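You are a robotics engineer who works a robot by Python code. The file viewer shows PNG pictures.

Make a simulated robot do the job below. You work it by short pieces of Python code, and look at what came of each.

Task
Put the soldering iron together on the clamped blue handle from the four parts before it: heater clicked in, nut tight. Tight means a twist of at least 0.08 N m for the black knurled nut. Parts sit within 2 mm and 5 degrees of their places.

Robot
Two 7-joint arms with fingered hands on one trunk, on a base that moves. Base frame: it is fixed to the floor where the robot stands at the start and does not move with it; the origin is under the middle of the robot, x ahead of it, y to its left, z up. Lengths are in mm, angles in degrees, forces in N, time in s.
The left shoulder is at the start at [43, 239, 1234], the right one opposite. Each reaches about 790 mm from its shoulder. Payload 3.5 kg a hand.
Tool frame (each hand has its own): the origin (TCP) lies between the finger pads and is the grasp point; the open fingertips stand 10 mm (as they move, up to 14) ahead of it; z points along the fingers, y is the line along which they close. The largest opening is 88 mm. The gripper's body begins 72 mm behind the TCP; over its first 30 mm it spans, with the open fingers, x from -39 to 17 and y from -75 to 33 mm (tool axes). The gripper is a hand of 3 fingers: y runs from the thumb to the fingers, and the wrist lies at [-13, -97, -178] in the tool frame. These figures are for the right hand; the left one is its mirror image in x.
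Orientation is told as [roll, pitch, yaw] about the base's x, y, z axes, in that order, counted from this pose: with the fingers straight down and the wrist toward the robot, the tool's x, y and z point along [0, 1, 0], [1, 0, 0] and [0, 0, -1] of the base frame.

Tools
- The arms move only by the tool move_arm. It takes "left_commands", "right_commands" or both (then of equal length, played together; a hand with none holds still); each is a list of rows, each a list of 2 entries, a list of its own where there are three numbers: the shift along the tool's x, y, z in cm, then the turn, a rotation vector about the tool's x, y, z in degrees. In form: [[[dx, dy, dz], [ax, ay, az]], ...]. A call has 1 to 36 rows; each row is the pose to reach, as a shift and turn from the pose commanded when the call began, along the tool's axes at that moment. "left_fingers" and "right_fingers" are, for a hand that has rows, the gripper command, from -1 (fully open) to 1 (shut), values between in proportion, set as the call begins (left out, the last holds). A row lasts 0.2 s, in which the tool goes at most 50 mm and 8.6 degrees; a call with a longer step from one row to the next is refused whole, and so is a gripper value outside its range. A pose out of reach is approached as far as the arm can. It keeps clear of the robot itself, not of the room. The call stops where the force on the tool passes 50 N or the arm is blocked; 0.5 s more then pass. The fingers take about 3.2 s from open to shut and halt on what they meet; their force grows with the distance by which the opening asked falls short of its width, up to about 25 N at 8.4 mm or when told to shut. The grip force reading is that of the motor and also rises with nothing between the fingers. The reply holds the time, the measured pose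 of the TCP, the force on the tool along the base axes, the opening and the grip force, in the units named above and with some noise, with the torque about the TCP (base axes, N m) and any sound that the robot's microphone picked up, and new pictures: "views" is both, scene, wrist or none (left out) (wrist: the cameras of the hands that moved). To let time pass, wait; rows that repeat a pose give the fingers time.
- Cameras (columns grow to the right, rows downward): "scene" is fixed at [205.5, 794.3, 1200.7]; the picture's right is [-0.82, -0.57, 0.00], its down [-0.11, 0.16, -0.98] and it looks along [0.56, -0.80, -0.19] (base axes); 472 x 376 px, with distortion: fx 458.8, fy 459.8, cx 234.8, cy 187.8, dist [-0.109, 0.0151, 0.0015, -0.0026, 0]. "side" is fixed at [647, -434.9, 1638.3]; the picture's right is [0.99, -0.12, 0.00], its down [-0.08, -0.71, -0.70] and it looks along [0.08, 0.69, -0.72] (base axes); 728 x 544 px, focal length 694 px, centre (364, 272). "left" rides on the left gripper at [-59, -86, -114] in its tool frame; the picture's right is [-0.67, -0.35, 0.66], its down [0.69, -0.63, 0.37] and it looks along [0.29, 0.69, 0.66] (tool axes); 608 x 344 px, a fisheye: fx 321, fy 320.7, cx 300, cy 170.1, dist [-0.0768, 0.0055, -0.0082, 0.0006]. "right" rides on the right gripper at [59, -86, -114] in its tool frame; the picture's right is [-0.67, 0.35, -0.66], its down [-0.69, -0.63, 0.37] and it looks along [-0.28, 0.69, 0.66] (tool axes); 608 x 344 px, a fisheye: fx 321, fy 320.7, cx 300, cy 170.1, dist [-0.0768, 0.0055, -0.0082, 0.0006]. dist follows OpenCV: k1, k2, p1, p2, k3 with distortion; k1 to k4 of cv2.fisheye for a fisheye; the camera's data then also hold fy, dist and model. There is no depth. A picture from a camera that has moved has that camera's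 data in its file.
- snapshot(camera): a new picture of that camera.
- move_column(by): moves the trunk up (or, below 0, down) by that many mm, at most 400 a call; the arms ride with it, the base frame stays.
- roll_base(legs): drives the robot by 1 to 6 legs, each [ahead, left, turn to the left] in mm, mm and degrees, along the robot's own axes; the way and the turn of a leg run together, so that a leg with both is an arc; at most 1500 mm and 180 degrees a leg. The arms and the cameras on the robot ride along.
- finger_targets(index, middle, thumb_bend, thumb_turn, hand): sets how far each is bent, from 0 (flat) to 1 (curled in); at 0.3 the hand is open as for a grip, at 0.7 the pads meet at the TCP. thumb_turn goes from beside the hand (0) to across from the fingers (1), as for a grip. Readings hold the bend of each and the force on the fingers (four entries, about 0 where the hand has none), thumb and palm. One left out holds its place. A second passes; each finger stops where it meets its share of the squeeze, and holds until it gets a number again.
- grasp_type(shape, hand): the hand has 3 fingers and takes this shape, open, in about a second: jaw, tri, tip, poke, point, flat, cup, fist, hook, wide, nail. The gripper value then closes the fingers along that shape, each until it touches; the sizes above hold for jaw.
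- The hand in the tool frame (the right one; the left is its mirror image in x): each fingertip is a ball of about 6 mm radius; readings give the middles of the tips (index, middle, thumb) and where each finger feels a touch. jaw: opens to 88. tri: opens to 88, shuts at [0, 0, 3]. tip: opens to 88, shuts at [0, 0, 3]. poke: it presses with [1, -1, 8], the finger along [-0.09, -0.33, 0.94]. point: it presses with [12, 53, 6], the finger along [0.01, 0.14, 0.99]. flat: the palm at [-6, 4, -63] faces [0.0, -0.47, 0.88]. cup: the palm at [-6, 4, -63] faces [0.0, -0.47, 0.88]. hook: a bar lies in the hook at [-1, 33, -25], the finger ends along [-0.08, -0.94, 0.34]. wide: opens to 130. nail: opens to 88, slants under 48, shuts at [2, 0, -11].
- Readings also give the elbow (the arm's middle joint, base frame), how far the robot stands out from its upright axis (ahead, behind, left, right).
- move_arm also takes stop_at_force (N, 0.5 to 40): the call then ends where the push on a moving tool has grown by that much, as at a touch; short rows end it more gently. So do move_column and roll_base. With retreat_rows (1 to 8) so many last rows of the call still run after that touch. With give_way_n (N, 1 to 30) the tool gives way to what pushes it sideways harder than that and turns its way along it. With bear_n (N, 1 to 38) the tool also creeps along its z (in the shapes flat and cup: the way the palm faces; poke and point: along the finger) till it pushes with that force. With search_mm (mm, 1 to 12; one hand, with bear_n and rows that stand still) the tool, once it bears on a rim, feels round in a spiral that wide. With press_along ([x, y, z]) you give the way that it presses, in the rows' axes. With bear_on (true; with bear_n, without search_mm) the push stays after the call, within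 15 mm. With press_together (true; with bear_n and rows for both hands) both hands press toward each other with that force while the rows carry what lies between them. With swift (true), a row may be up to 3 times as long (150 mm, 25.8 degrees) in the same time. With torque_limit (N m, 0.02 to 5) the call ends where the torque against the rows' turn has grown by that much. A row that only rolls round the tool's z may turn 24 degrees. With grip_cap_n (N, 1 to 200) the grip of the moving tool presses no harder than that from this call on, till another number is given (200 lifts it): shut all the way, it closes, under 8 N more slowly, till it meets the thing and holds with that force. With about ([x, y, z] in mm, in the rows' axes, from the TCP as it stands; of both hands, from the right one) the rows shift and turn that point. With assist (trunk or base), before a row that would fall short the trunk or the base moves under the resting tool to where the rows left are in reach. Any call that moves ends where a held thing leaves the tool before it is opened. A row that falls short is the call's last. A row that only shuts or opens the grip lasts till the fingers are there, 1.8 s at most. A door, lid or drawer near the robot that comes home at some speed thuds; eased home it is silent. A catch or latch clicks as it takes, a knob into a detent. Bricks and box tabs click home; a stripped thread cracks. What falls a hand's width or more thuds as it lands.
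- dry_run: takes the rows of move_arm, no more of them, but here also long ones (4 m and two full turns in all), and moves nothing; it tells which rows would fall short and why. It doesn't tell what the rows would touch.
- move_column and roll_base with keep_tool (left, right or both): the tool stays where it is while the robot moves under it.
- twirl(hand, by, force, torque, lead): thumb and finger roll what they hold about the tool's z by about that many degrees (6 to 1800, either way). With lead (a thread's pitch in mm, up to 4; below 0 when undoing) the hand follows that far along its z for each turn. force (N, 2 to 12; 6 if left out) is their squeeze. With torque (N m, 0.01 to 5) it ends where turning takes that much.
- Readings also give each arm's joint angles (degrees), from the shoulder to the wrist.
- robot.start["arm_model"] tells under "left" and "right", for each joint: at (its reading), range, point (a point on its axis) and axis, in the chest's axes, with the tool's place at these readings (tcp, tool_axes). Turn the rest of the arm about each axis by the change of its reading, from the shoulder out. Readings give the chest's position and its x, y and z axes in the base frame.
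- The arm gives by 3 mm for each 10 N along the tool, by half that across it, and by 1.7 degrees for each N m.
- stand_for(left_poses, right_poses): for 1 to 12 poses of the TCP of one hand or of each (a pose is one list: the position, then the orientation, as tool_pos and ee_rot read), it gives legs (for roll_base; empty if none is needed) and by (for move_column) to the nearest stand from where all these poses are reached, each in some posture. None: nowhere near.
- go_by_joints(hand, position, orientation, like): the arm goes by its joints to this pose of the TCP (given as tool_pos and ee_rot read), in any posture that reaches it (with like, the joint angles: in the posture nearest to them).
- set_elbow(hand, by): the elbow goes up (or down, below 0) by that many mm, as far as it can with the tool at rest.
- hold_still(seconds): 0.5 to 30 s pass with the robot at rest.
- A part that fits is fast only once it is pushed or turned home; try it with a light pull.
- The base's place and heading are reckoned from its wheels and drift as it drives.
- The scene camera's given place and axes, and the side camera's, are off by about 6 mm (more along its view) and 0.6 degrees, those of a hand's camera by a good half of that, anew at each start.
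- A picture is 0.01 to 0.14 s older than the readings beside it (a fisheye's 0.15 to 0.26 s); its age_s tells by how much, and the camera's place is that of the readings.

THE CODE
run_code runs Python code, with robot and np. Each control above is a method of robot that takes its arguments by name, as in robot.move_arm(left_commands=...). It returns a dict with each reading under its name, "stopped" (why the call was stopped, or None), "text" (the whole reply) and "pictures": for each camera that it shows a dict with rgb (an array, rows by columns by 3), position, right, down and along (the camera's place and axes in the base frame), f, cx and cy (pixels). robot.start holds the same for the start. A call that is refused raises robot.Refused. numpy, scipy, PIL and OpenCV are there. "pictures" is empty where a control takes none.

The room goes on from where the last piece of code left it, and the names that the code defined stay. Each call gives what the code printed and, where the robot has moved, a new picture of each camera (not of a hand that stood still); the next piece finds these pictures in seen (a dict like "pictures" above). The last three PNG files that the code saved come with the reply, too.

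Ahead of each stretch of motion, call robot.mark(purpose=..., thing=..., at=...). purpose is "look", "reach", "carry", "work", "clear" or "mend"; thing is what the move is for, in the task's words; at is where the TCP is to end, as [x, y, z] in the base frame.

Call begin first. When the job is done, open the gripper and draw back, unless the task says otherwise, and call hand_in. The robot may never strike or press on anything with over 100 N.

Request:
begin()

```text
The code runs in /workdir/runs/start0.
time_s: 0.0
left_tool_pos: [387.0, 270.3, 1151.8]
left_ee_rot: [-0.2, 0.1, 0.0]
left_ft_force: [0.3, 0.2, -0.3]
left_torque: [0.0, -0.02, 0.01]
left_width: 87.7
left_gripper_force: 0.1
left_shape: jaw
left_bend: [0.3, 0.3, 0.3, 0.97]
left_finger forces: [0.0, 0.0, 0.0, 0.0, 0.0, 0.1]
left_fingertips: [[-5.5, 49.3, 2.2], [9.5, 50.1, 3.7], [-1.2, -50.0, 0.8]]
left_joint angles: [47.2, 85.3, -17.9, 137.5, 108.8, -106.9, 96.1]
left_elbow: [148.1, 520.1, 1248.8]
right_tool_pos: [493.3, -77.9, 1099.7]
right_ee_rot: [-0.1, 0.1, 0.1]
right_ft_force: [-0.1, 0.3, 0.1]
right_torque: [0.02, 0.02, 0.0]
right_width: 87.8
right_gripper_force: 0.2
right_shape: jaw
right_bend: [0.3, 0.3, 0.3, 0.97]
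right_finger forces: [0.1, 0.1, 0.1, 0.1, 0.0, 0.0]
right_fingertips: [[4.4, 49.4, 1.7], [-8.9, 49.9, 3.0], [-0.1, -50.4, 1.2]]
right_joint angles: [49.3, -13.9, -0.5, 110.5, 50.1, -159.5, 76.7]
right_elbow: [243.8, -132.7, 1034.8]
trunk travel left (down, up): [-306.0, 149.0]
robot x, y, heading: [-1.1, 0.4, 0.2]
stands out: [557.0, 249.0, 589.0, 314.0]
chest position: [-9.2, 1.5, 1231.4]
chest axes: [[0.9981, -0.0001, -0.0624], [0.0, 1.0, -0.0014], [0.0624, 0.0014, 0.998]]
at 0 s; pictures: scene, right, left, side
```

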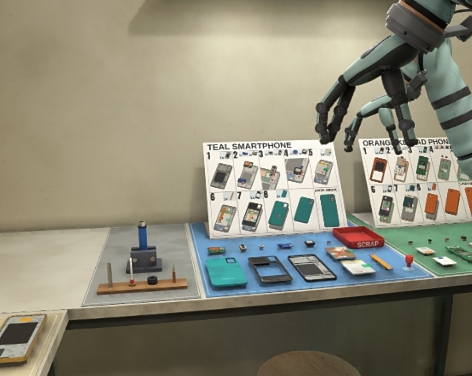

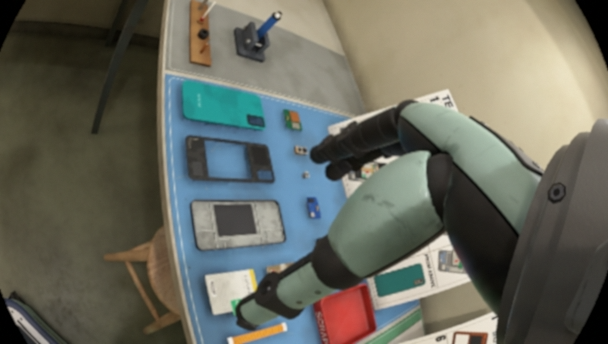

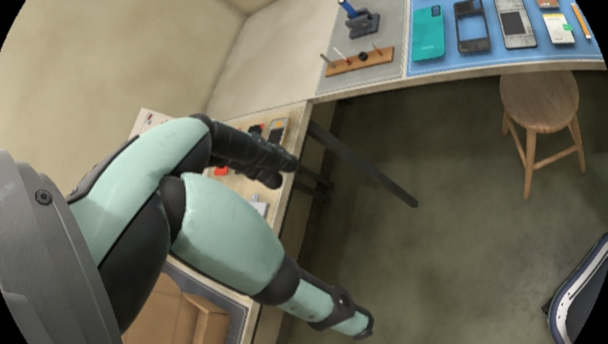

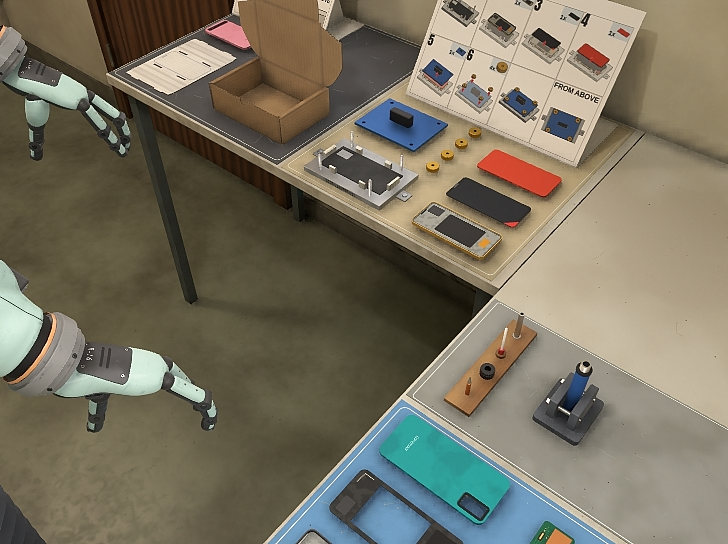

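```python
import cv2, json
from PIL import Image
S=robot.start
print(S.keys())
for k,p in S['pictures'].items():
    print(k,{a:(np.round(b,4).tolist() if a not in('rgb','model') else None) for a,b in p.items()})
print(json.dumps(S['arm_model'],default=lambda o:np.asarray(o).tolist()))
def crop(p,x0,y0,x1,y1,s,name,grid=0):
    im=p['rgb'] if isinstance(p,dict) else p
    c=cv2.resize(np.ascontiguousarray(im[y0:y1,x0:x1]),None,fx=s,fy=s,interpolation=cv2.INTER_CUBIC)
    if grid:
        for x in range((x0//grid+1)*grid,x1,grid):
            X=int((x-x0+.5)*s); cv2.line(c,(X,0),(X,8),(255,255,0),1); cv2.putText(c,str(x),(X-12,20),0,.35,(255,255,0),1)
        for y in range((y0//grid+1)*grid,y1,grid):
            Y=int((y-y0+.5)*s); cv2.line(c,(0,Y),(8,Y),(255,255,0),1); cv2.putText(c,str(y),(10,Y+4),0,.35,(255,255,0),1)
    Image.fromarray(c).save(name)
crop(S['pictures']['side'],430,295,620,455,6,'a.png',10)
crop(S['pictures']['scene'],85,210,205,305,9,'b.png',10)
```

```text
dict_keys(['stopped', 'text', 'time_s', 'left_tool_pos', 'left_ee_rot', 'left_ft_force', 'left_torque', 'left_width', 'left_gripper_force', 'left_shape', 'left_bend', 'left_finger forces', 'left_fingertips', 'left_joint angles', 'left_elbow', 'right_tool_pos', 'right_ee_rot', 'right_ft_force', 'right_torque', 'right_width', 'right_gripper_force', 'right_shape', 'right_bend', 'right_finger forces', 'right_fingertips', 'right_joint angles', 'right_elbow', 'trunk travel left (down, up)', 'robot x, y, heading', 'stands out', 'chest position', 'chest axes', 'pictures', 'arm_model'])
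scene {'position': [205.5, 794.3, 1200.7], 'right': [-0.8193, -0.5733, 0.0], 'down': [-0.1099, 0.157, -0.9815], 'along': [0.5627, -0.8041, -0.1917], 'f': 458.8, 'cx': 234.8, 'cy': 187.8, 'fy': 459.8, 'dist': [-0.109, 0.0151, 0.0015, -0.0026, 0.0], 'model': None, 'age_s': 0.069, 'rgb': None}
right {'position': [407.2, -18.2, 1214.0], 'right': [0.3489, -0.6695, 0.6559], 'down': [-0.6305, -0.6854, -0.3642], 'along': [0.6934, -0.2865, -0.6612], 'f': 321.0, 'cx': 300.0, 'cy': 170.1, 'fy': 320.7, 'dist': [-0.0768, 0.0055, -0.0082, 0.0006], 'model': None, 'age_s': 0.194, 'rgb': None}
left {'position': [301.5, 211.8, 1267.1], 'right': [-0.3502, -0.671, -0.6535], 'down': [-0.6309, 0.6848, -0.365], 'along': [0.6924, 0.2845, -0.663], 'f': 321.0, 'cx': 300.0, 'cy': 170.1, 'fy': 320.7, 'dist': [-0.0768, 0.0055, -0.0082, 0.0006], 'model': None, 'age_s': 0.249, 'rgb': None}
side {'position': [647.0, -434.9, 1638.3], 'right': [0.9932, -0.1167, 0.0], 'down': [-0.0839, -0.7138, -0.6954], 'along': [0.0811, 0.6906, -0.7187], 'f': 693.5, 'cx': 364.0, 'cy': 272.0, 'age_s': 0.081, 'rgb': None}
{"left": {"at": [47.19, 85.31, -17.95, 137.47, 108.75, -106.86, 96.1], "range": [[-66.0, 170.0], [-23.0, 147.0], [-147.0, 147.0], [2.0, 144.0], [-164.0, 164.0], [-164.0, 164.0], [-172.0, 172.0]], "point": [[37.2, 171.2, 1.3], [51.8, 236.7, 7.5], [76.5, 323.6, 10.6], [158.8, 518.8, 30.8], [216.8, 451.2, 66.5], [290.1, 279.4, 120.5], [325.9, 279.5, 78.8]], "axis": [[0.0007, -0.9549, -0.2969], [0.6781, -0.2177, 0.702], [-0.2732, -0.9613, -0.0343], [0.4402, -0.0933, -0.893], [-0.3769, 0.8835, -0.2781], [-0.9793, 0.0915, -0.1806], [-0.6509, -0.0017, 0.7592]], "slides": [false, false, false, false, false, false, false], "tcp": [398.0, 267.1, -50.9], "tool_axes": [[-0.0008, 1.0, 0.0015], [0.998, 0.0007, 0.063],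 [0.063, 0.0016, -0.998]]}, "right": {"at": [49.34, -13.91, -0.5, 110.49, 50.1, -159.5, 76.74], "range": [[-66.0, 170.0], [-23.0, 147.0], [-147.0, 147.0], [2.0, 144.0], [-164.0, 164.0], [-164.0, 164.0], [-172.0, 172.0]], "point": [[37.3, -174.8, 0.8], [52.4, -240.1, 7.4], [111.2, -210.3, -54.4], [267.1, -134.2, -177.5], [325.8, -113.7, -104.5], [399.2, -94.0, 74.4], [435.0, -93.9, 32.7]], "axis": [[-0.0006, -0.9558, 0.2942], [-0.65, -0.2232, -0.7264], [0.651, 0.3296, -0.6838], [0.3977, -0.9154, -0.0626], [0.3777, 0.1011, 0.9204], [0.9653, -0.199, 0.1691], [0.6514, 0.0013, -0.7588]], "slides": [false, false, false, false, false, false, false], "tcp": [507.2, -81.0, -96.9], "tool_axes": [[0.0, 1.0, 0.0018], [0.998, -0.0001, 0.0636], [0.0636, 0.0018, -0.998]]}}
at 0 s; pictures: a.png, b.png
```

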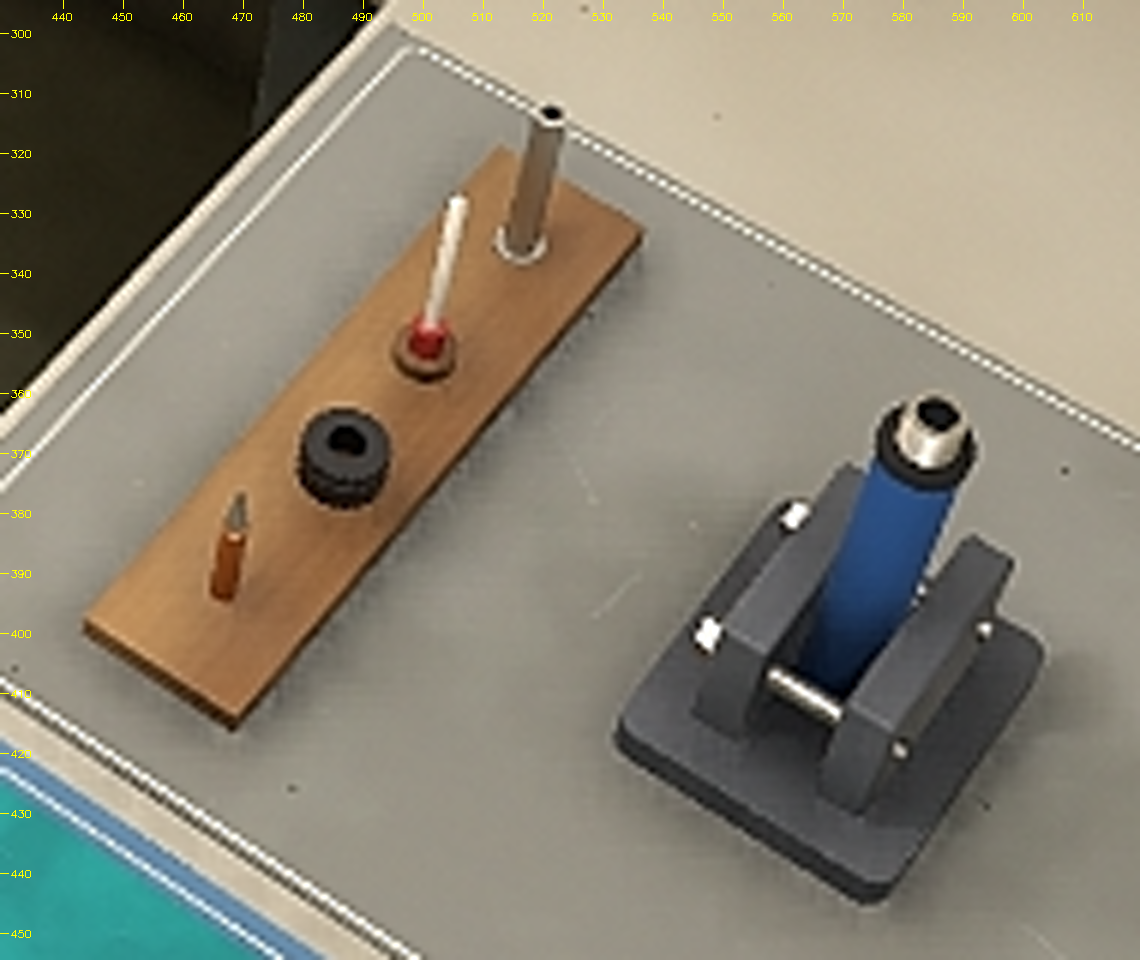

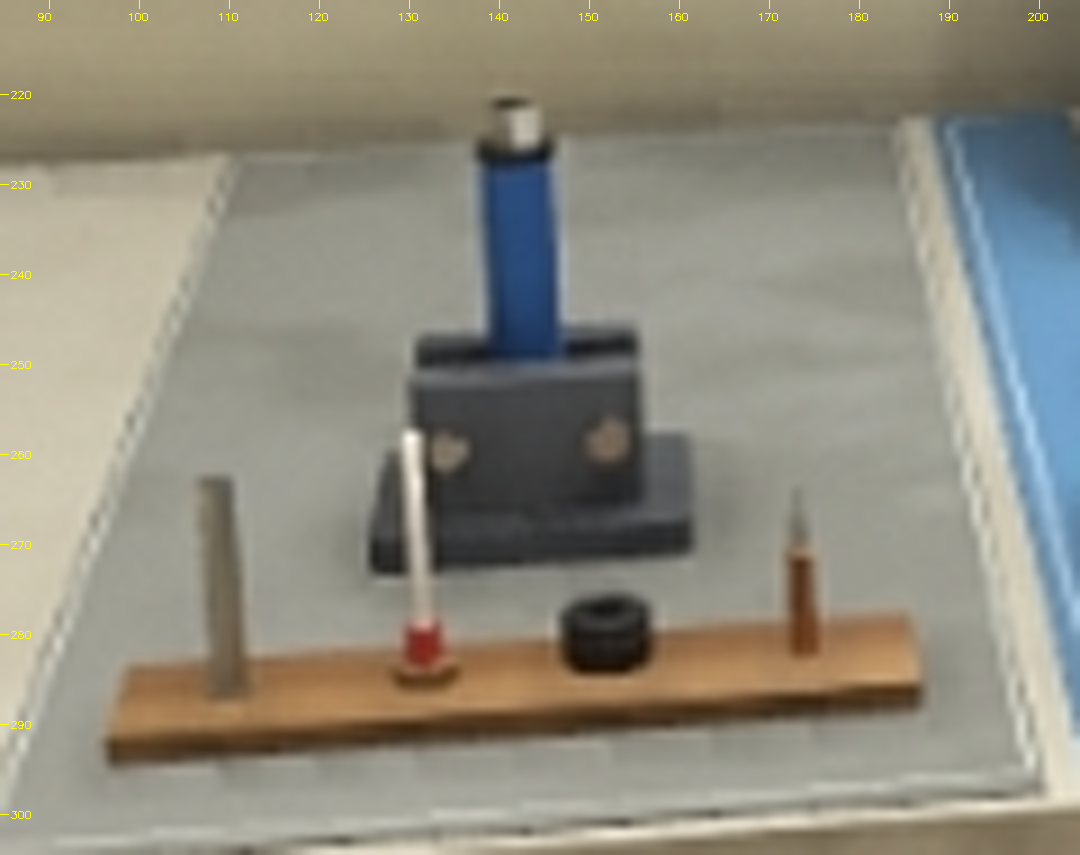

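```python
from scipy.spatial.transform import Rotation as Rot
from scipy.optimize import least_squares
def camR(p): return np.array([p['right'],p['down'],p['along']],float)
def Kmat(p): return np.array([[p['f'],0,p['cx']],[0,p.get('fy',p['f']),p['cy']],[0,0,1.]])
def isfish(p): return 'dist' in p and len(p['dist'])==4
def ray(p,uv):
    uv=np.array(uv,float).reshape(1,1,2)
    if isfish(p): n=cv2.fisheye.undistortPoints(uv,Kmat(p),np.array(p['dist'],float))
    else: n=cv2.undistortPoints(uv,Kmat(p),np.array(p.get('dist',[0]*5),float))
    d=camR(p).T@np.array([n[0,0,0],n[0,0,1],1.]); return np.array(p['position'],float),d/np.linalg.norm(d)
def proj(p,X):
    X=np.atleast_2d(np.array(X,float)); c=(X-np.array(p['position']))@camR(p).T
    if isfish(p): uv=cv2.fisheye.projectPoints(c.reshape(-1,1,3),np.zeros(3),np.zeros(3),Kmat(p),np.array(p['dist'],float))[0]
    else: uv=cv2.projectPoints(c.reshape(-1,1,3),np.zeros(3),np.zeros(3),Kmat(p),np.array(p.get('dist',[0]*5),float))[0]
    return uv.reshape(-1,2).squeeze()
def tri(obs):
    A=np.zeros((3,3));b=np.zeros(3);rs=[]
    for p,uv in obs:
        o,d=ray(p,uv);M=np.eye(3)-np.outer(d,d);A+=M;b+=M@o;rs.append((o,M))
    X=np.linalg.solve(A,b);return X,[float(np.linalg.norm(M@(X-o))) for o,M in rs]
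def atz(p,uv,z):
    o,d=ray(p,uv);return o+d*(z-o[2])/d[2]
def snap(cam,n=1):
    ps=[robot.snapshot(camera=cam) for i in range(n)]
    pp=[q['pictures'][cam] for q in ps]
    p=dict(pp[-1]);p['rgb']=np.mean([q['rgb'].astype(float) for q in pp],0).round().astype(np.uint8)
    for k in('position','right','down','along'): p[k]=np.mean([q[k] for q in pp],0)
    p['reply']=ps[-1]
    return p
np.set_printoptions(precision=2,suppress=True,linewidth=160)
sd0=snap('side',6);sc0=snap('scene',6)
print(sd0['reply']['text'], sd0['reply'].keys())
def A(x,y): return (430+x/6-.5,295+y/6-.5)
def B(x,y): return (85+x/9-.5,210+y/9-.5)
pts={'handle_top':(A(937,412),B(515,101)),'sleeve_top':(A(551,113),B(214,479)),'sleeve_bot':(A(521,244),B(229,693)),
'heater_top':(A(457,201),B(412,431)),'red_top':(A(431,325),B(423,626)),'nut_top':(A(346,440),B(607,604)),'tip_top':(A(241,492),B(797,487)),'tip_bot':(A(223,592),B(805,654)),
'b1':(A(84,622),B(922,685)),'b2':(A(234,715),B(908,614)),'b3':(A(645,230),B(127,665)),'b4':(A(503,146),B(107,740))}
for k,(a,b) in pts.items(): print(k,*tri([(sd0,a),(sc0,b)]))
crop(sd0,430,295,620,455,6,'a.png',10)
crop(S['pictures']['right'],170,0,300,90,8,'b.png',10)
crop(S['pictures']['left'],300,0,420,90,8,'c.png',10)
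```

```text
taken dict_keys(['stopped', 'text', 'taken', 'pictures'])
handle_top [990.01  61.25 917.35] [1.98764388421837, 1.9876438842186923]
sleeve_top [952.83 197.94 861.48] [2.4791473981913748, 2.479147398191425]
sleeve_bot [953.23 198.54 808.28] [3.687209649321837, 3.6872096493218014]
heater_top [919.18 165.79 871.2 ] [2.5564509685469843, 2.5564509685468]
red_top [919.55 165.97 822.39] [3.187763621839707, 3.187763621839759]
nut_top [890.09 133.47 824.15] [2.9616432943863926, 2.961643294386342]
tip_top [854.7  102.88 852.03] [2.45196707779522, 2.451967077795125]
tip_bot [854.45 103.42 809.93] [3.418263338175057, 3.418263338175169]
b1 [820.36  99.73 808.96] [3.377211756434323, 3.3772117564342796]
b2 [849.88  70.22 810.08] [2.998629591698722, 2.998629591698877]
b3 [987.15 200.86 807.23] [2.8011641045475137, 2.8011641045474254]
b4 [957.65 231.66 806.94] [3.9184943717363865, 3.918494371736561]
at 0 s; pictures: a.png, b.png, c.png
```

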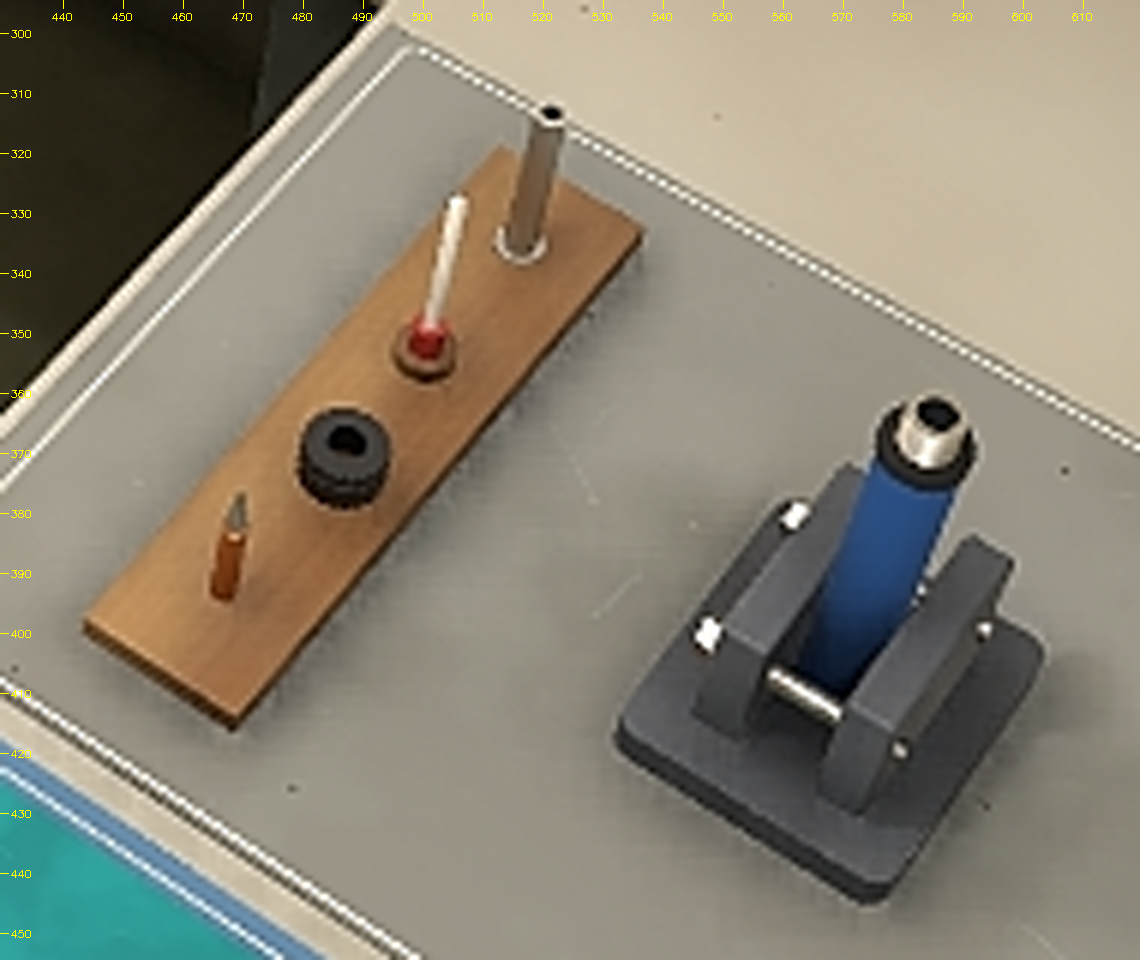

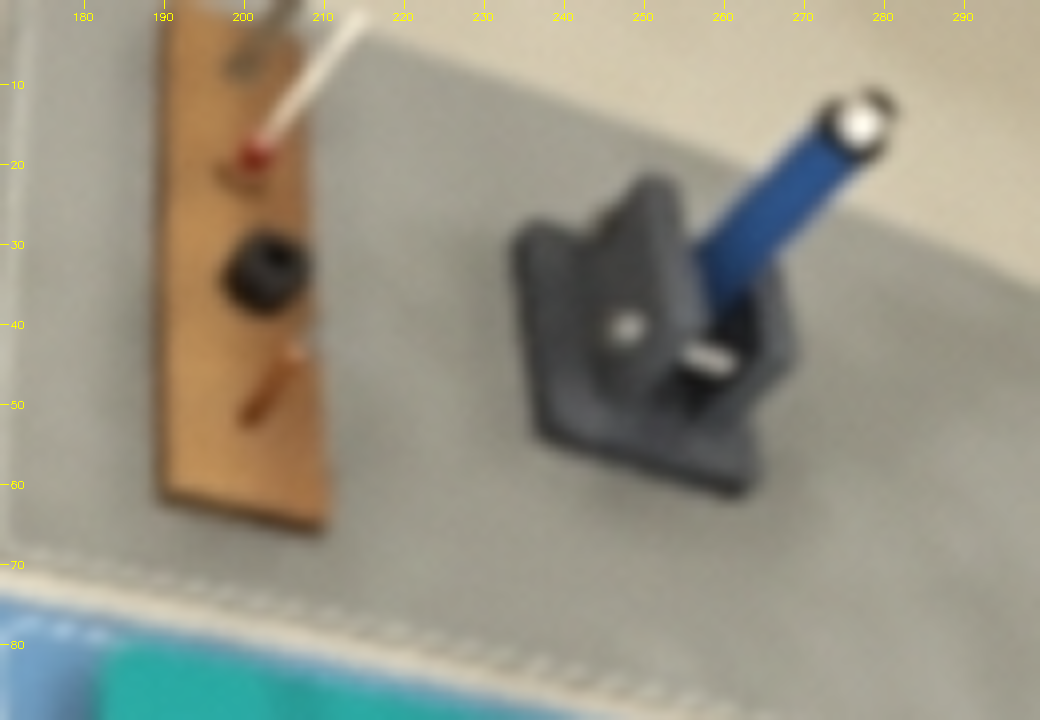

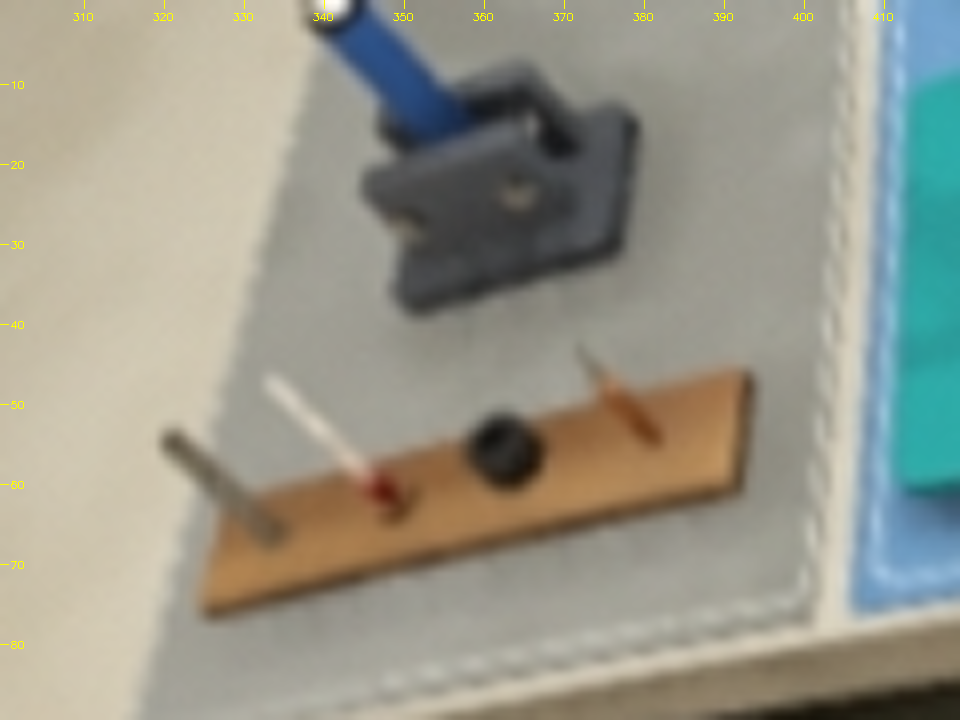

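```python
for n,uv in dict(edge_a=(263,544),corner=(497,291),edge_b=(107,75),edge_b2=(287,173),far=(645,133)).items(): print(n,atz(sd0,uv,800))
for n,uv in dict(leg1=(190,302),leg2=(299,220)).items(): print(n,atz(sd0,uv,0))
L=S['pictures']['left'];R_=S['pictures']['right']
for n,uv in dict(leg=(414,205),stool1=(527,198),stool2=(583,172),stool3=(505,133),base=(548,310),base2=(600,240)).items(): print(n,atz(L,uv,0))
for n,uv in dict(leg=(95,132),stool1=(104,257),stool2=(146,331)).items(): print(n,atz(R_,uv,0))
print('seat',atz(L,(540,133),450),atz(L,(500,95),450),atz(L,(578,100),450), atz(sc0,(309,351),450))
for n,uv in dict(a=(68,309),b=(470,275)).items(): print(n,atz(sc0,uv,800))
crop(L,0,0,608,344,2,'a.png',50)
crop(R_,0,0,608,344,2,'b.png',50)
crop(sc0,0,0,472,376,2.5,'c.png',50)
```

```text
edge_a [565.44 -73.32 800.  ]
corner [952.98 302.17 800.  ]
edge_b [ 223.75 1071.67  800.  ]
edge_b2 [623.72 655.16 800.  ]
far [1371.03  703.03  800.  ]
leg1 [ 271.27 1072.6     0.  ]
leg2 [ 632.99 1420.93    0.  ]
leg [950.82 359.23   0.  ]
stool1 [595.36 -33.05   0.  ]
stool2 [ 461.17 -305.55    0.  ]
stool3 [ 874.42 -169.55    0.  ]
base [170.73 163.45   0.  ]
base2 [ 197.6  -176.18   -0.  ]
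leg [961.25 347.27  -0.  ]
stool1 [611.6  -26.74   0.  ]
stool2 [ 481.01 -314.18    0.  ]
seat [ 584.53 -110.13  450.  ] [ 766.75 -121.74  450.  ] [ 542.36 -292.36  450.  ] [ 739.25 -364.01  450.  ]
a [941.81 310.43 800.  ]
b [ 314.86 -330.48  800.  ]
at 0 s; pictures: a.png, b.png, c.png
```

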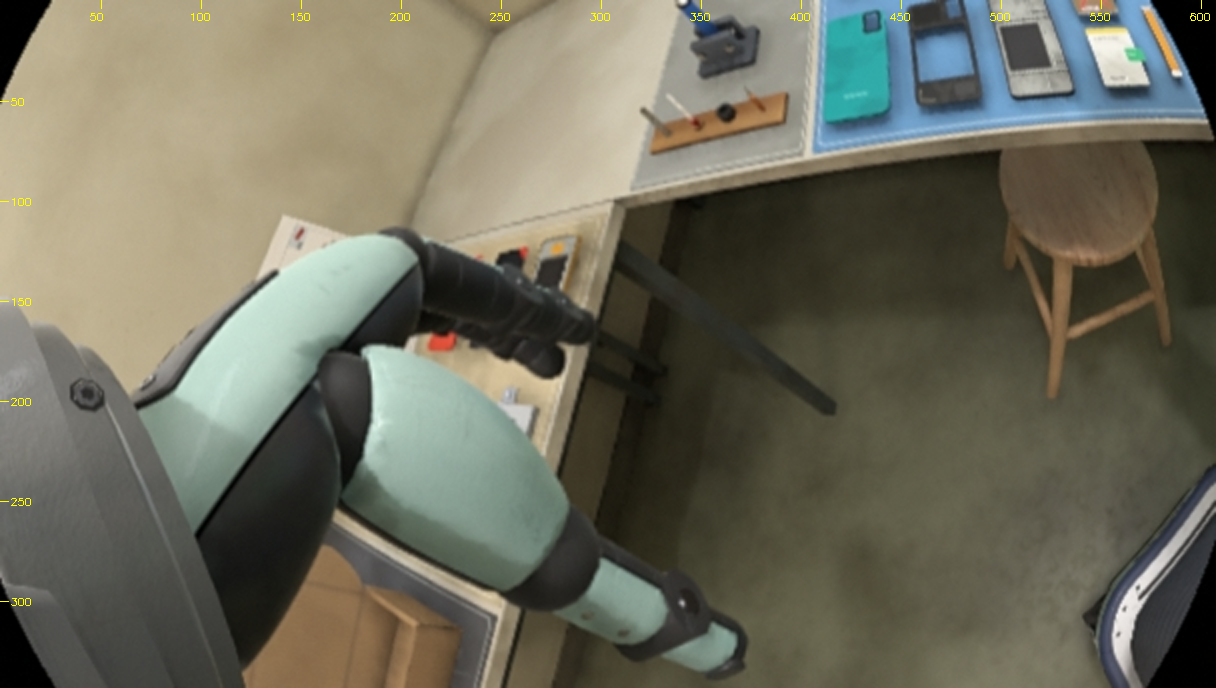

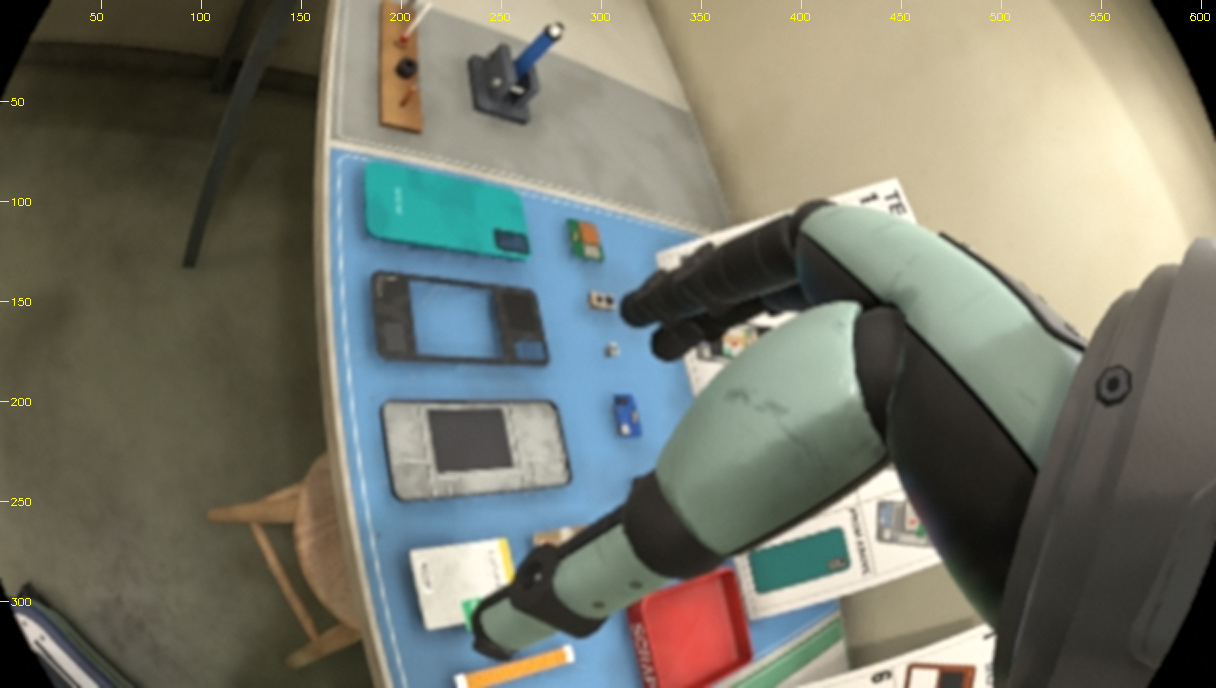

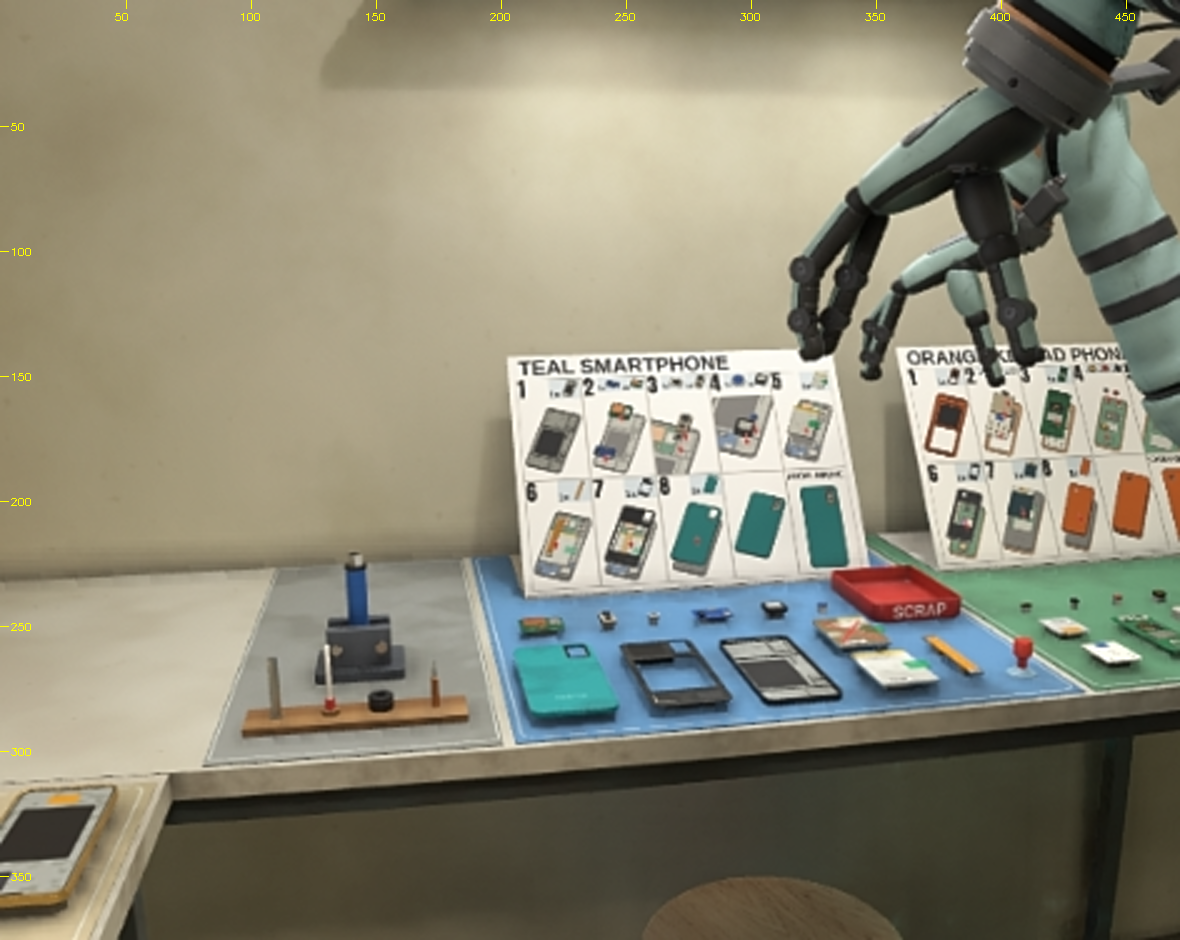

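```python
R0=np.array([[0,1,0],[1,0,0],[0,0,-1.]]).T
def Rof(rpy): return Rot.from_euler('xyz',rpy,degrees=True).as_matrix()@R0
def rpyof(R): return Rot.from_matrix(R@R0.T).as_euler('xyz',degrees=True)
AM=S['arm_model']
def fk(q,hand='right'):
    m=AM[hand];R=np.eye(3);t=np.zeros(3);P=[]
    for i in range(7):
        a=np.array(m['axis'][i]);p=np.array(m['point'][i]);P.append(R@p+t)
        Ri=Rot.from_rotvec(a/np.linalg.norm(a)*np.radians(q[i]-m['at'][i])).as_matrix()
        t=R@(p-Ri@p)+t;R=R@Ri
    return R@np.array(m['tcp'])+t,R@np.array(m['tool_axes']).T,np.array(P)
Cp=np.array(S['chest position']);CR=np.array(S['chest axes']).T
def ik(pos,R,q0,Cp,CR,hand='right'):
    rg=np.array(AM[hand]['range'])
    def f(q):
        p,Rr,_=fk(q,hand);return np.r_[CR@p+Cp-pos,300*Rot.from_matrix(CR@Rr@R.T).as_rotvec(),0.02*(q-q0)]
    s=least_squares(f,np.clip(q0,rg[:,0]+.1,rg[:,1]-.1),bounds=(rg[:,0],rg[:,1]));return s.x,np.linalg.norm(s.fun[:6])
for st in [(380,290,0),(330,280,0),(400,330,-10)]:
    Rb=Rot.from_euler('z',st[2],degrees=True).as_matrix();cp=Rb@Cp+[st[0],st[1],0];cr=Rb@CR
    q=np.array(AM['right']['at']);print(st)
    for pos,yaw in [((919,166,950),0),((919,166,840),0),((855,103,825),0),((953,198,830),0),((990,61,1010),0),((990,61,920),0),((990,61,920),30),((990,61,920),60),((990,61,920),90),((990,61,920),30),((990,61,920),-30),((990,61,920),-60)]:
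        q,e=ik(np.array(pos),Rof([0,0,yaw]),q,cp,cr);print(pos,yaw,q.round(0),round(e,1),(cr@fk(q)[2][3]+cp).round(0))
print(robot.stand_for(right_poses=[[919,166,840,0,0,0],[855,103,825,0,0,0],[953,198,830,0,0,0],[990,61,1010,0,0,0],[990,61,920,0,0,45],[990,61,920,0,0,-45]]))
crop(sc0,300,0,472,170,6,'a.png',10)
crop(sd0,60,320,240,450,6,'b.png',10)
crop(sd0,0,50,150,170,7,'c.png',10)
```

```text
(380, 290, 0)
(919, 166, 950) 0 [  35.    7.  -13.   98.   37. -111.   59.] 0.0 [597.  41. 988.]
(919, 166, 840) 0 [ 29.  11. -22.  86.  27. -86.  55.] 0.0 [572.  20. 973.]
(855, 103, 825) 0 [ 15.  18. -20. 102.  30. -86.  53.] 0.0 [502. -31. 953.]
(953, 198, 830) 0 [ 37.   7. -24.  72.  23. -79.  56.] 0.0 [605.  47. 994.]
(990, 61, 1010) 0 [  47.   21.   -5.   85.   51. -107.   50.] 0.0 [ 651.  -20. 1049.]
(990, 61, 920) 0 [ 40.  21. -10.  79.  43. -89.  44.] 0.0 [ 625.  -24. 1024.]
(990, 61, 920) 30 [ 43.  24.  -7.  71.  65. -85.   6.] 0.0 [ 634.  -39. 1039.]
(990, 61, 920) 60 [ 51.  23.  -2.  52.  83. -96. -29.] 0.0 [ 666.  -27. 1073.]
(990, 61, 920) 90 [  72.   22.    2.   11.   87. -105.  -68.] 8.0 [ 718.    9. 1170.]
(990, 61, 920) 30 [ 76.  20.  -9.   2.  74. -64. -32.] 69.0 [ 724.   30. 1184.]
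(990, 61, 920) -30 [ 79.   9. -35.   2.  40. -65.  67.] 81.3 [ 720.  103. 1179.]
(990, 61, 920) -60 [ 80.   5. -35.   2.  36. -85. 107.] 49.5 [ 716.  123. 1179.]
(330, 280, 0)
(919, 166, 950) 0 [  43.    7.  -13.   84.   35. -102.   56.] 0.0 [ 582.   40. 1017.]
(919, 166, 840) 0 [ 39.   9. -20.  70.  25. -78.  52.] 0.0 [ 563.   30. 1001.]
(855, 103, 825) 0 [ 24.  16. -19.  90.  29. -82.  50.] 0.0 [496. -22. 965.]
(953, 198, 830) 0 [ 49.   5. -23.  52.  22. -68.  52.] 0.0 [ 598.   62. 1034.]
(990, 61, 1010) 0 [ 56.  20.  -6.  67.  46. -96.  43.] 0.0 [ 631.  -11. 1086.]
(990, 61, 920) 0 [ 51.  19. -11.  60.  40. -79.  38.] 0.0 [ 614.  -11. 1060.]
(990, 61, 920) 30 [ 54.  21.  -6.  50.  61. -77.  -4.] 0.0 [ 626.  -18. 1080.]
(990, 61, 920) 60 [ 72.  20.   6.  11.  72. -81. -53.] 6.1 [ 669.    7. 1169.]
(990, 61, 920) 90 [  76.   16.   64.   11.   23. -102.  -74.] 46.8 [ 670.    7. 1174.]
(990, 61, 920) 30 [ 68.  -5.  67.  51.   7. -84. -35.] 0.0 [ 642.   99. 1107.]
(990, 61, 920) -30 [ 66. -16.  57.  56. -36. -70.  37.] 0.0 [ 617.  151. 1092.]
(990, 61, 920) -60 [ 73.  -9.  56.  33. -52. -83.  88.] 0.0 [ 645.  129. 1129.]
(400, 330, -10)
(919, 166, 950) 0 [  38.    4.  -16.   94.   38. -107.   53.] 0.0 [583.  65. 995.]
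(919, 166, 840) 0 [ 32.   7. -24.  82.  28. -82.  48.] 0.0 [557.  50. 979.]
(855, 103, 825) 0 [ 19.  16. -22.  97.  33. -83.  44.] 0.0 [488.   4. 956.]
(953, 198, 830) 0 [ 40.   3. -26.  68.  25. -75.  49.] 0.0 [ 591.   75. 1001.]
(990, 61, 1010) 0 [  52.   17.   -9.   77.   51. -101.   42.] 0.0 [ 637.    5. 1065.]
(990, 61, 920) 0 [ 46.  16. -14.  71.  44. -84.  36.] 0.0 [ 615.    6. 1038.]
(990, 61, 920) 30 [ 50.  18.  -9.  61.  66. -83.  -4.] 0.0 [ 628.   -4. 1057.]
(990, 61, 920) 60 [ 63.  17.  -2.  34.  81. -93. -41.] 0.0 [ 669.   12. 1113.]
(990, 61, 920) 90 [  75.   19.  -29.   11.  114. -101.  -71.] 30.3 [ 695.   29. 1173.]
(990, 61, 920) 30 [ 78.  15. -37.   2. 101. -63. -36.] 46.9 [ 700.   56. 1179.]
(990, 61, 920) -30 [ 81.   4. -65.   2.  69. -60.  61.] 65.0 [ 699.  120. 1170.]
(990, 61, 920) -60 [ 82.   0. -67.   2.  65. -80. 102.] 35.8 [ 696.  142. 1170.]
{'stopped': None, 'text': 'legs: [[450.0, 225.0, 0.0]]\nby: 0.0', 'legs': [[450.0, 225.0, 0.0]], 'by': 0.0, 'pictures': {}}
at 0 s; pictures: scene, side, a.png, b.png, c.png
```

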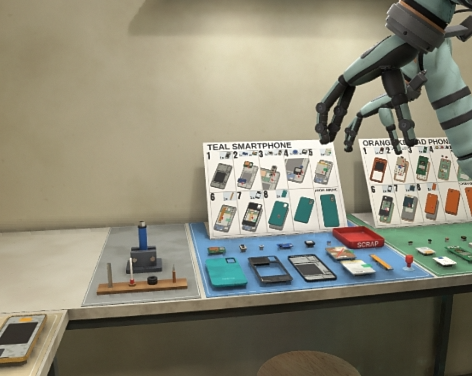

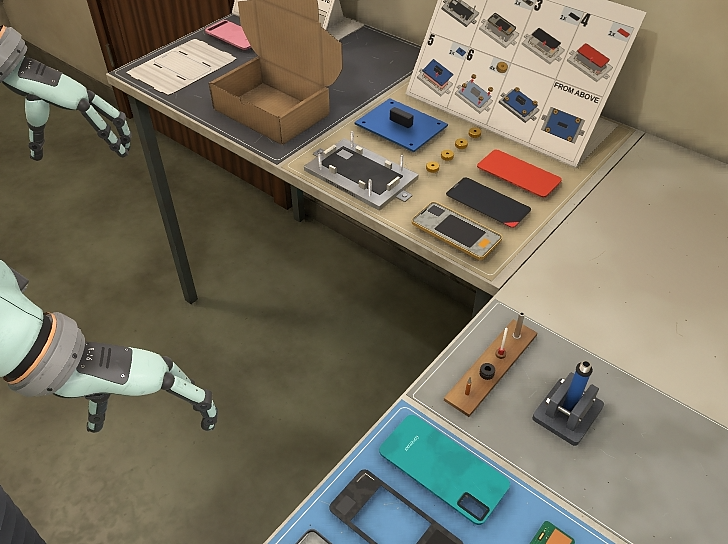

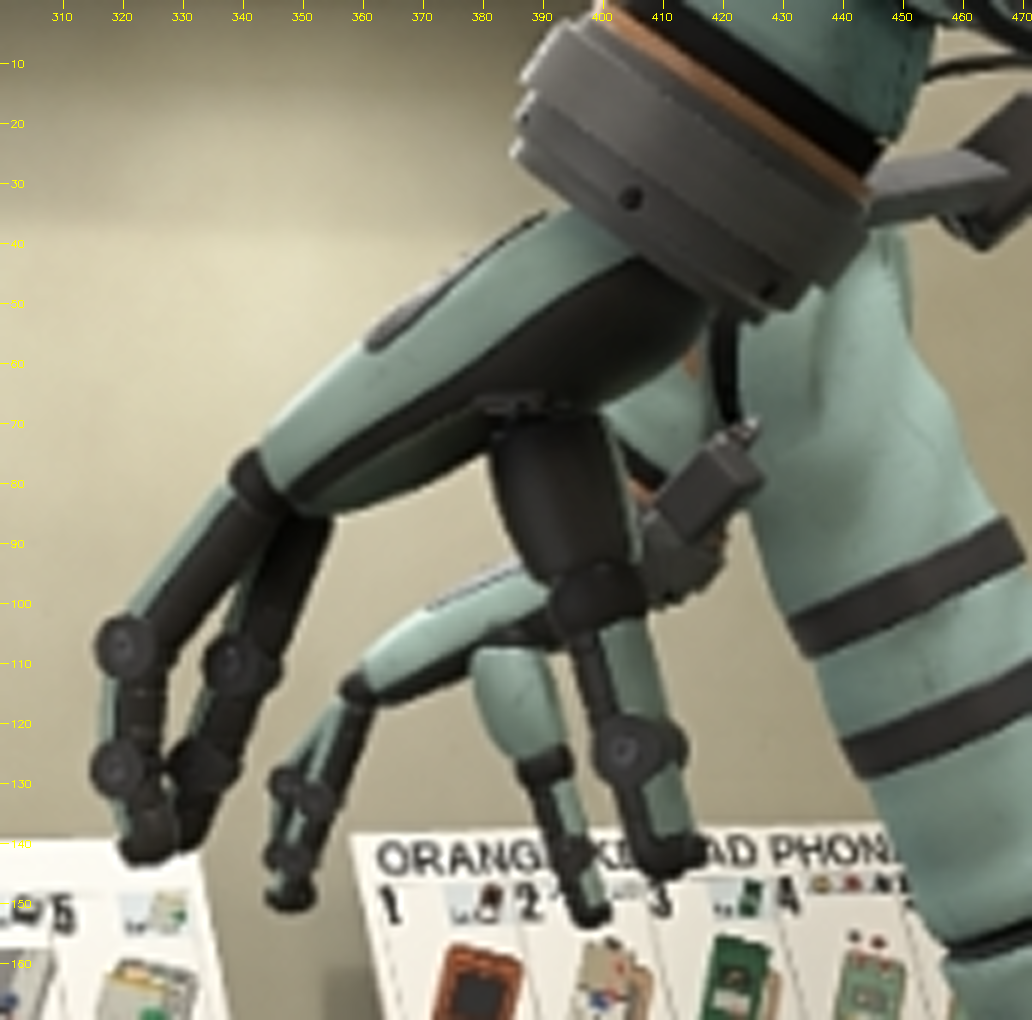

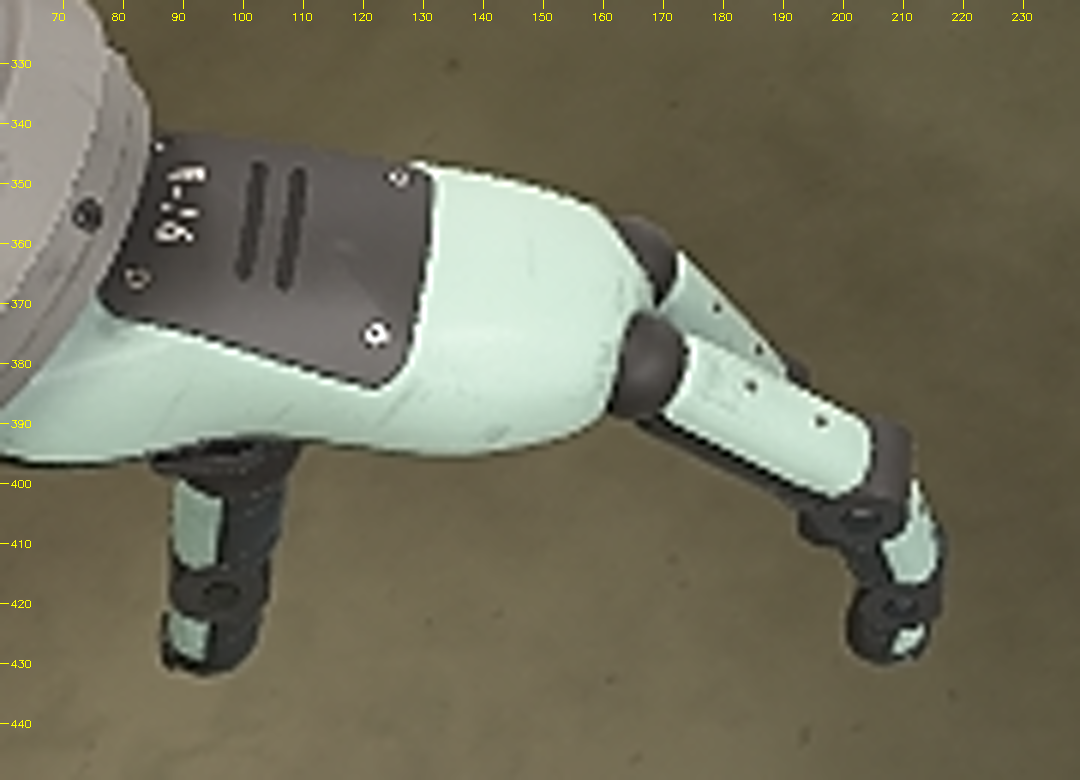

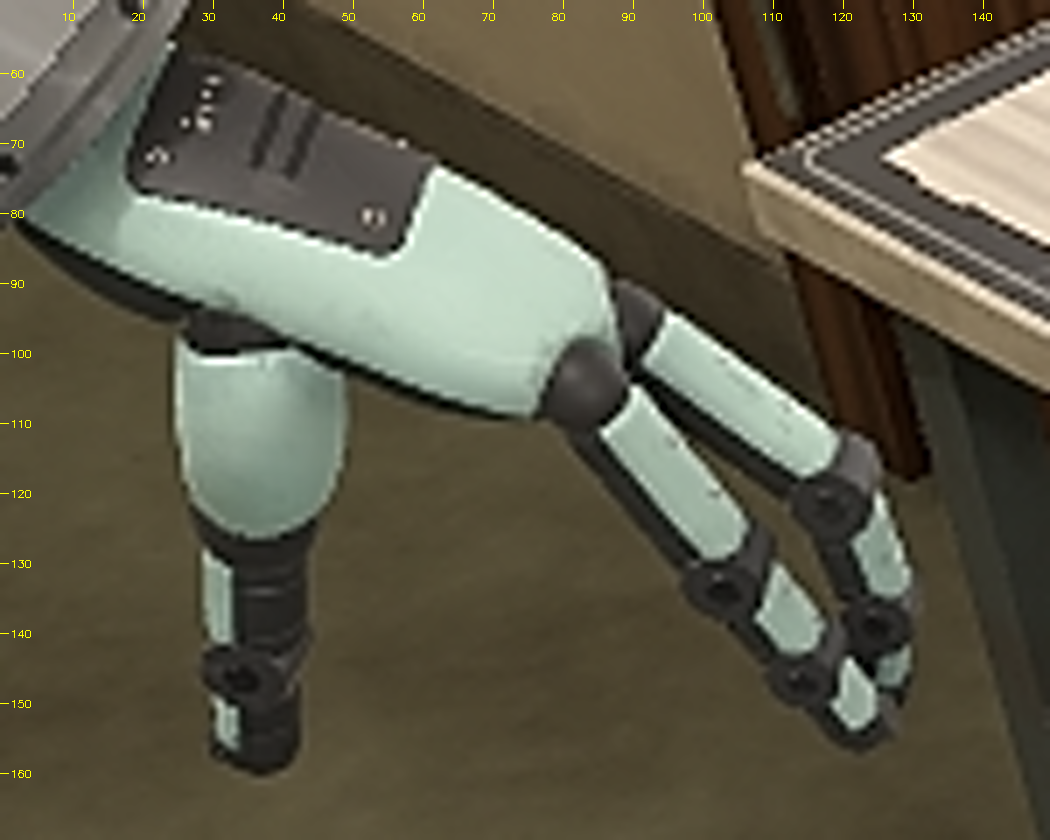

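```python
print(tri([(L,(542,310)),(R_,(14,291))]))
for z in(100,200,300):
    print(z,[atz(L,uv,z).round(0) for uv in[(549,320),(555,295),(575,268),(606,233),(555,343)]],[atz(R_,uv,z).round(0) for uv in[(10,298),(35,315),(64,343)]])
print(tri([(L,(527,198)),(R_,(104,257))]),tri([(L,(583,172)),(R_,(144,331))]))
print(proj(sd0,np.array(S['right_tool_pos'])+np.array(S['right_fingertips'])@Rof(S['right_ee_rot']).T))
print(proj(sd0,np.array(S['left_tool_pos'])+np.array(S['left_fingertips'])@Rof(S['left_ee_rot']).T))
print(proj(sc0,np.array(S['right_tool_pos'])+np.array(S['right_fingertips'])@Rof(S['right_ee_rot']).T))
print(proj(sc0,np.array(S['left_tool_pos'])+np.array(S['left_fingertips'])@Rof(S['left_ee_rot']).T))
print(proj(R_,np.array(S['right_tool_pos'])+np.array(S['right_fingertips'])@Rof(S['right_ee_rot']).T))
print(proj(R_,[[990,61,917],[919,166,871],[890,133.5,824],[820,99.7,809]]))
```

```text
(array([199.62, 186.8 ,  -2.47]), [9.044036839491564, 9.044036839491605])
100 [array([144., 182., 100.]), array([206., 118., 100.]), array([221.,   1., 100.]), array([ 200., -184.,  100.]), array([ 41., 203., 100.])] [array([187., 173., 100.]), array([223.,  64., 100.]), array([222., -70., 100.])]
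200 [array([158., 185., 200.]), array([215., 126., 200.]), array([227.,  19., 200.]), array([ 209., -150.,  200.]), array([ 64., 203., 200.])] [array([207., 156., 200.]), array([240.,  57., 200.]), array([238., -65., 200.])]
300 [array([171., 187., 300.]), array([223., 134., 300.]), array([234.,  37., 300.]), array([ 217., -116.,  300.]), array([ 86., 204., 300.])] [array([227., 139., 300.]), array([256.,  49., 300.]), array([255., -60., 300.])]
(array([602.35, -29.43,   5.87]), [8.598568248537592, 8.598568248537681]) (array([ 472.29, -319.97,  -41.5 ]), [6.409942198944888, 6.409942198945069])
[[203.41 411.36]
 [203.59 424.75]
 [ 89.68 426.64]]
[[117.17 151.63]
 [119.81 145.2 ]
 [ 30.54 154.28]]
[[345.63 151.47]
 [347.8  151.48]
 [396.04 154.64]]
[[326.98 140.78]
 [321.32 142.9 ]
 [406.7  144.9 ]]
[[313.91 161.  ]
 [327.3  176.7 ]
 [243.61 317.52]]
[[277.82  13.93]
 [212.38   2.99]
 [202.55  32.84]
 [188.49  62.56]]
at 0 s; pictures: none, as the robot has not moved
```

```python
robot.mark(purpose="reach",thing="heater",at=[919,166,842])
r=robot.roll_base(legs=[[420,295,0]])
print(r['text'])
```

```text
time_s: 3.4
left_tool_pos: [805.1, 559.9, 1151.4]
left_ee_rot: [-0.2, 0.4, 0.0]
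left_ft_force: [0.5, 0.7, -0.8]
left_torque: [0.04, 0.01, 0.01]
left_width: 87.7
left_gripper_force: 0.0
left_shape: jaw
left_bend: [0.3, 0.3, 0.3, 0.97]
left_finger forces: [0.0, 0.1, 0.0, 0.0, 0.0, 0.1]
left_fingertips: [[-5.5, 49.3, 2.2], [9.5, 50.1, 3.7], [-1.2, -50.0, 0.8]]
left_joint angles: [47.2, 85.2, -18.0, 137.3, 108.7, -106.8, 96.0]
left_elbow: [568.0, 810.6, 1249.8]
right_tool_pos: [911.9, 211.3, 1098.6]
right_ee_rot: [-0.2, 0.2, 0.1]
right_ft_force: [0.8, -0.4, 0.2]
right_torque: [0.01, 0.02, 0.02]
right_width: 87.8
right_gripper_force: 0.0
right_shape: jaw
right_bend: [0.3, 0.3, 0.3, 0.97]
right_finger forces: [0.0, 0.0, 0.0, 0.1, 0.0, 0.0]
right_fingertips: [[4.4, 49.4, 1.7], [-8.9, 49.9, 3.0], [-0.1, -50.4, 1.2]]
right_joint angles: [49.4, -13.9, -0.4, 110.3, 50.1, -159.5, 76.7]
right_elbow: [663.3, 156.5, 1038.3]
trunk travel left (down, up): [-306.0, 149.0]
robot x, y, heading: [415.8, 287.6, -0.0]
stands out: [559.0, 235.0, 589.0, 314.0]
chest position: [407.4, 291.0, 1230.4]
chest axes: [[0.998, -0.0005, -0.0636], [0.0003, 1.0, -0.0019], [0.0636, 0.0018, 0.998]]
at 3 s; pictures: scene, right, left, side
```

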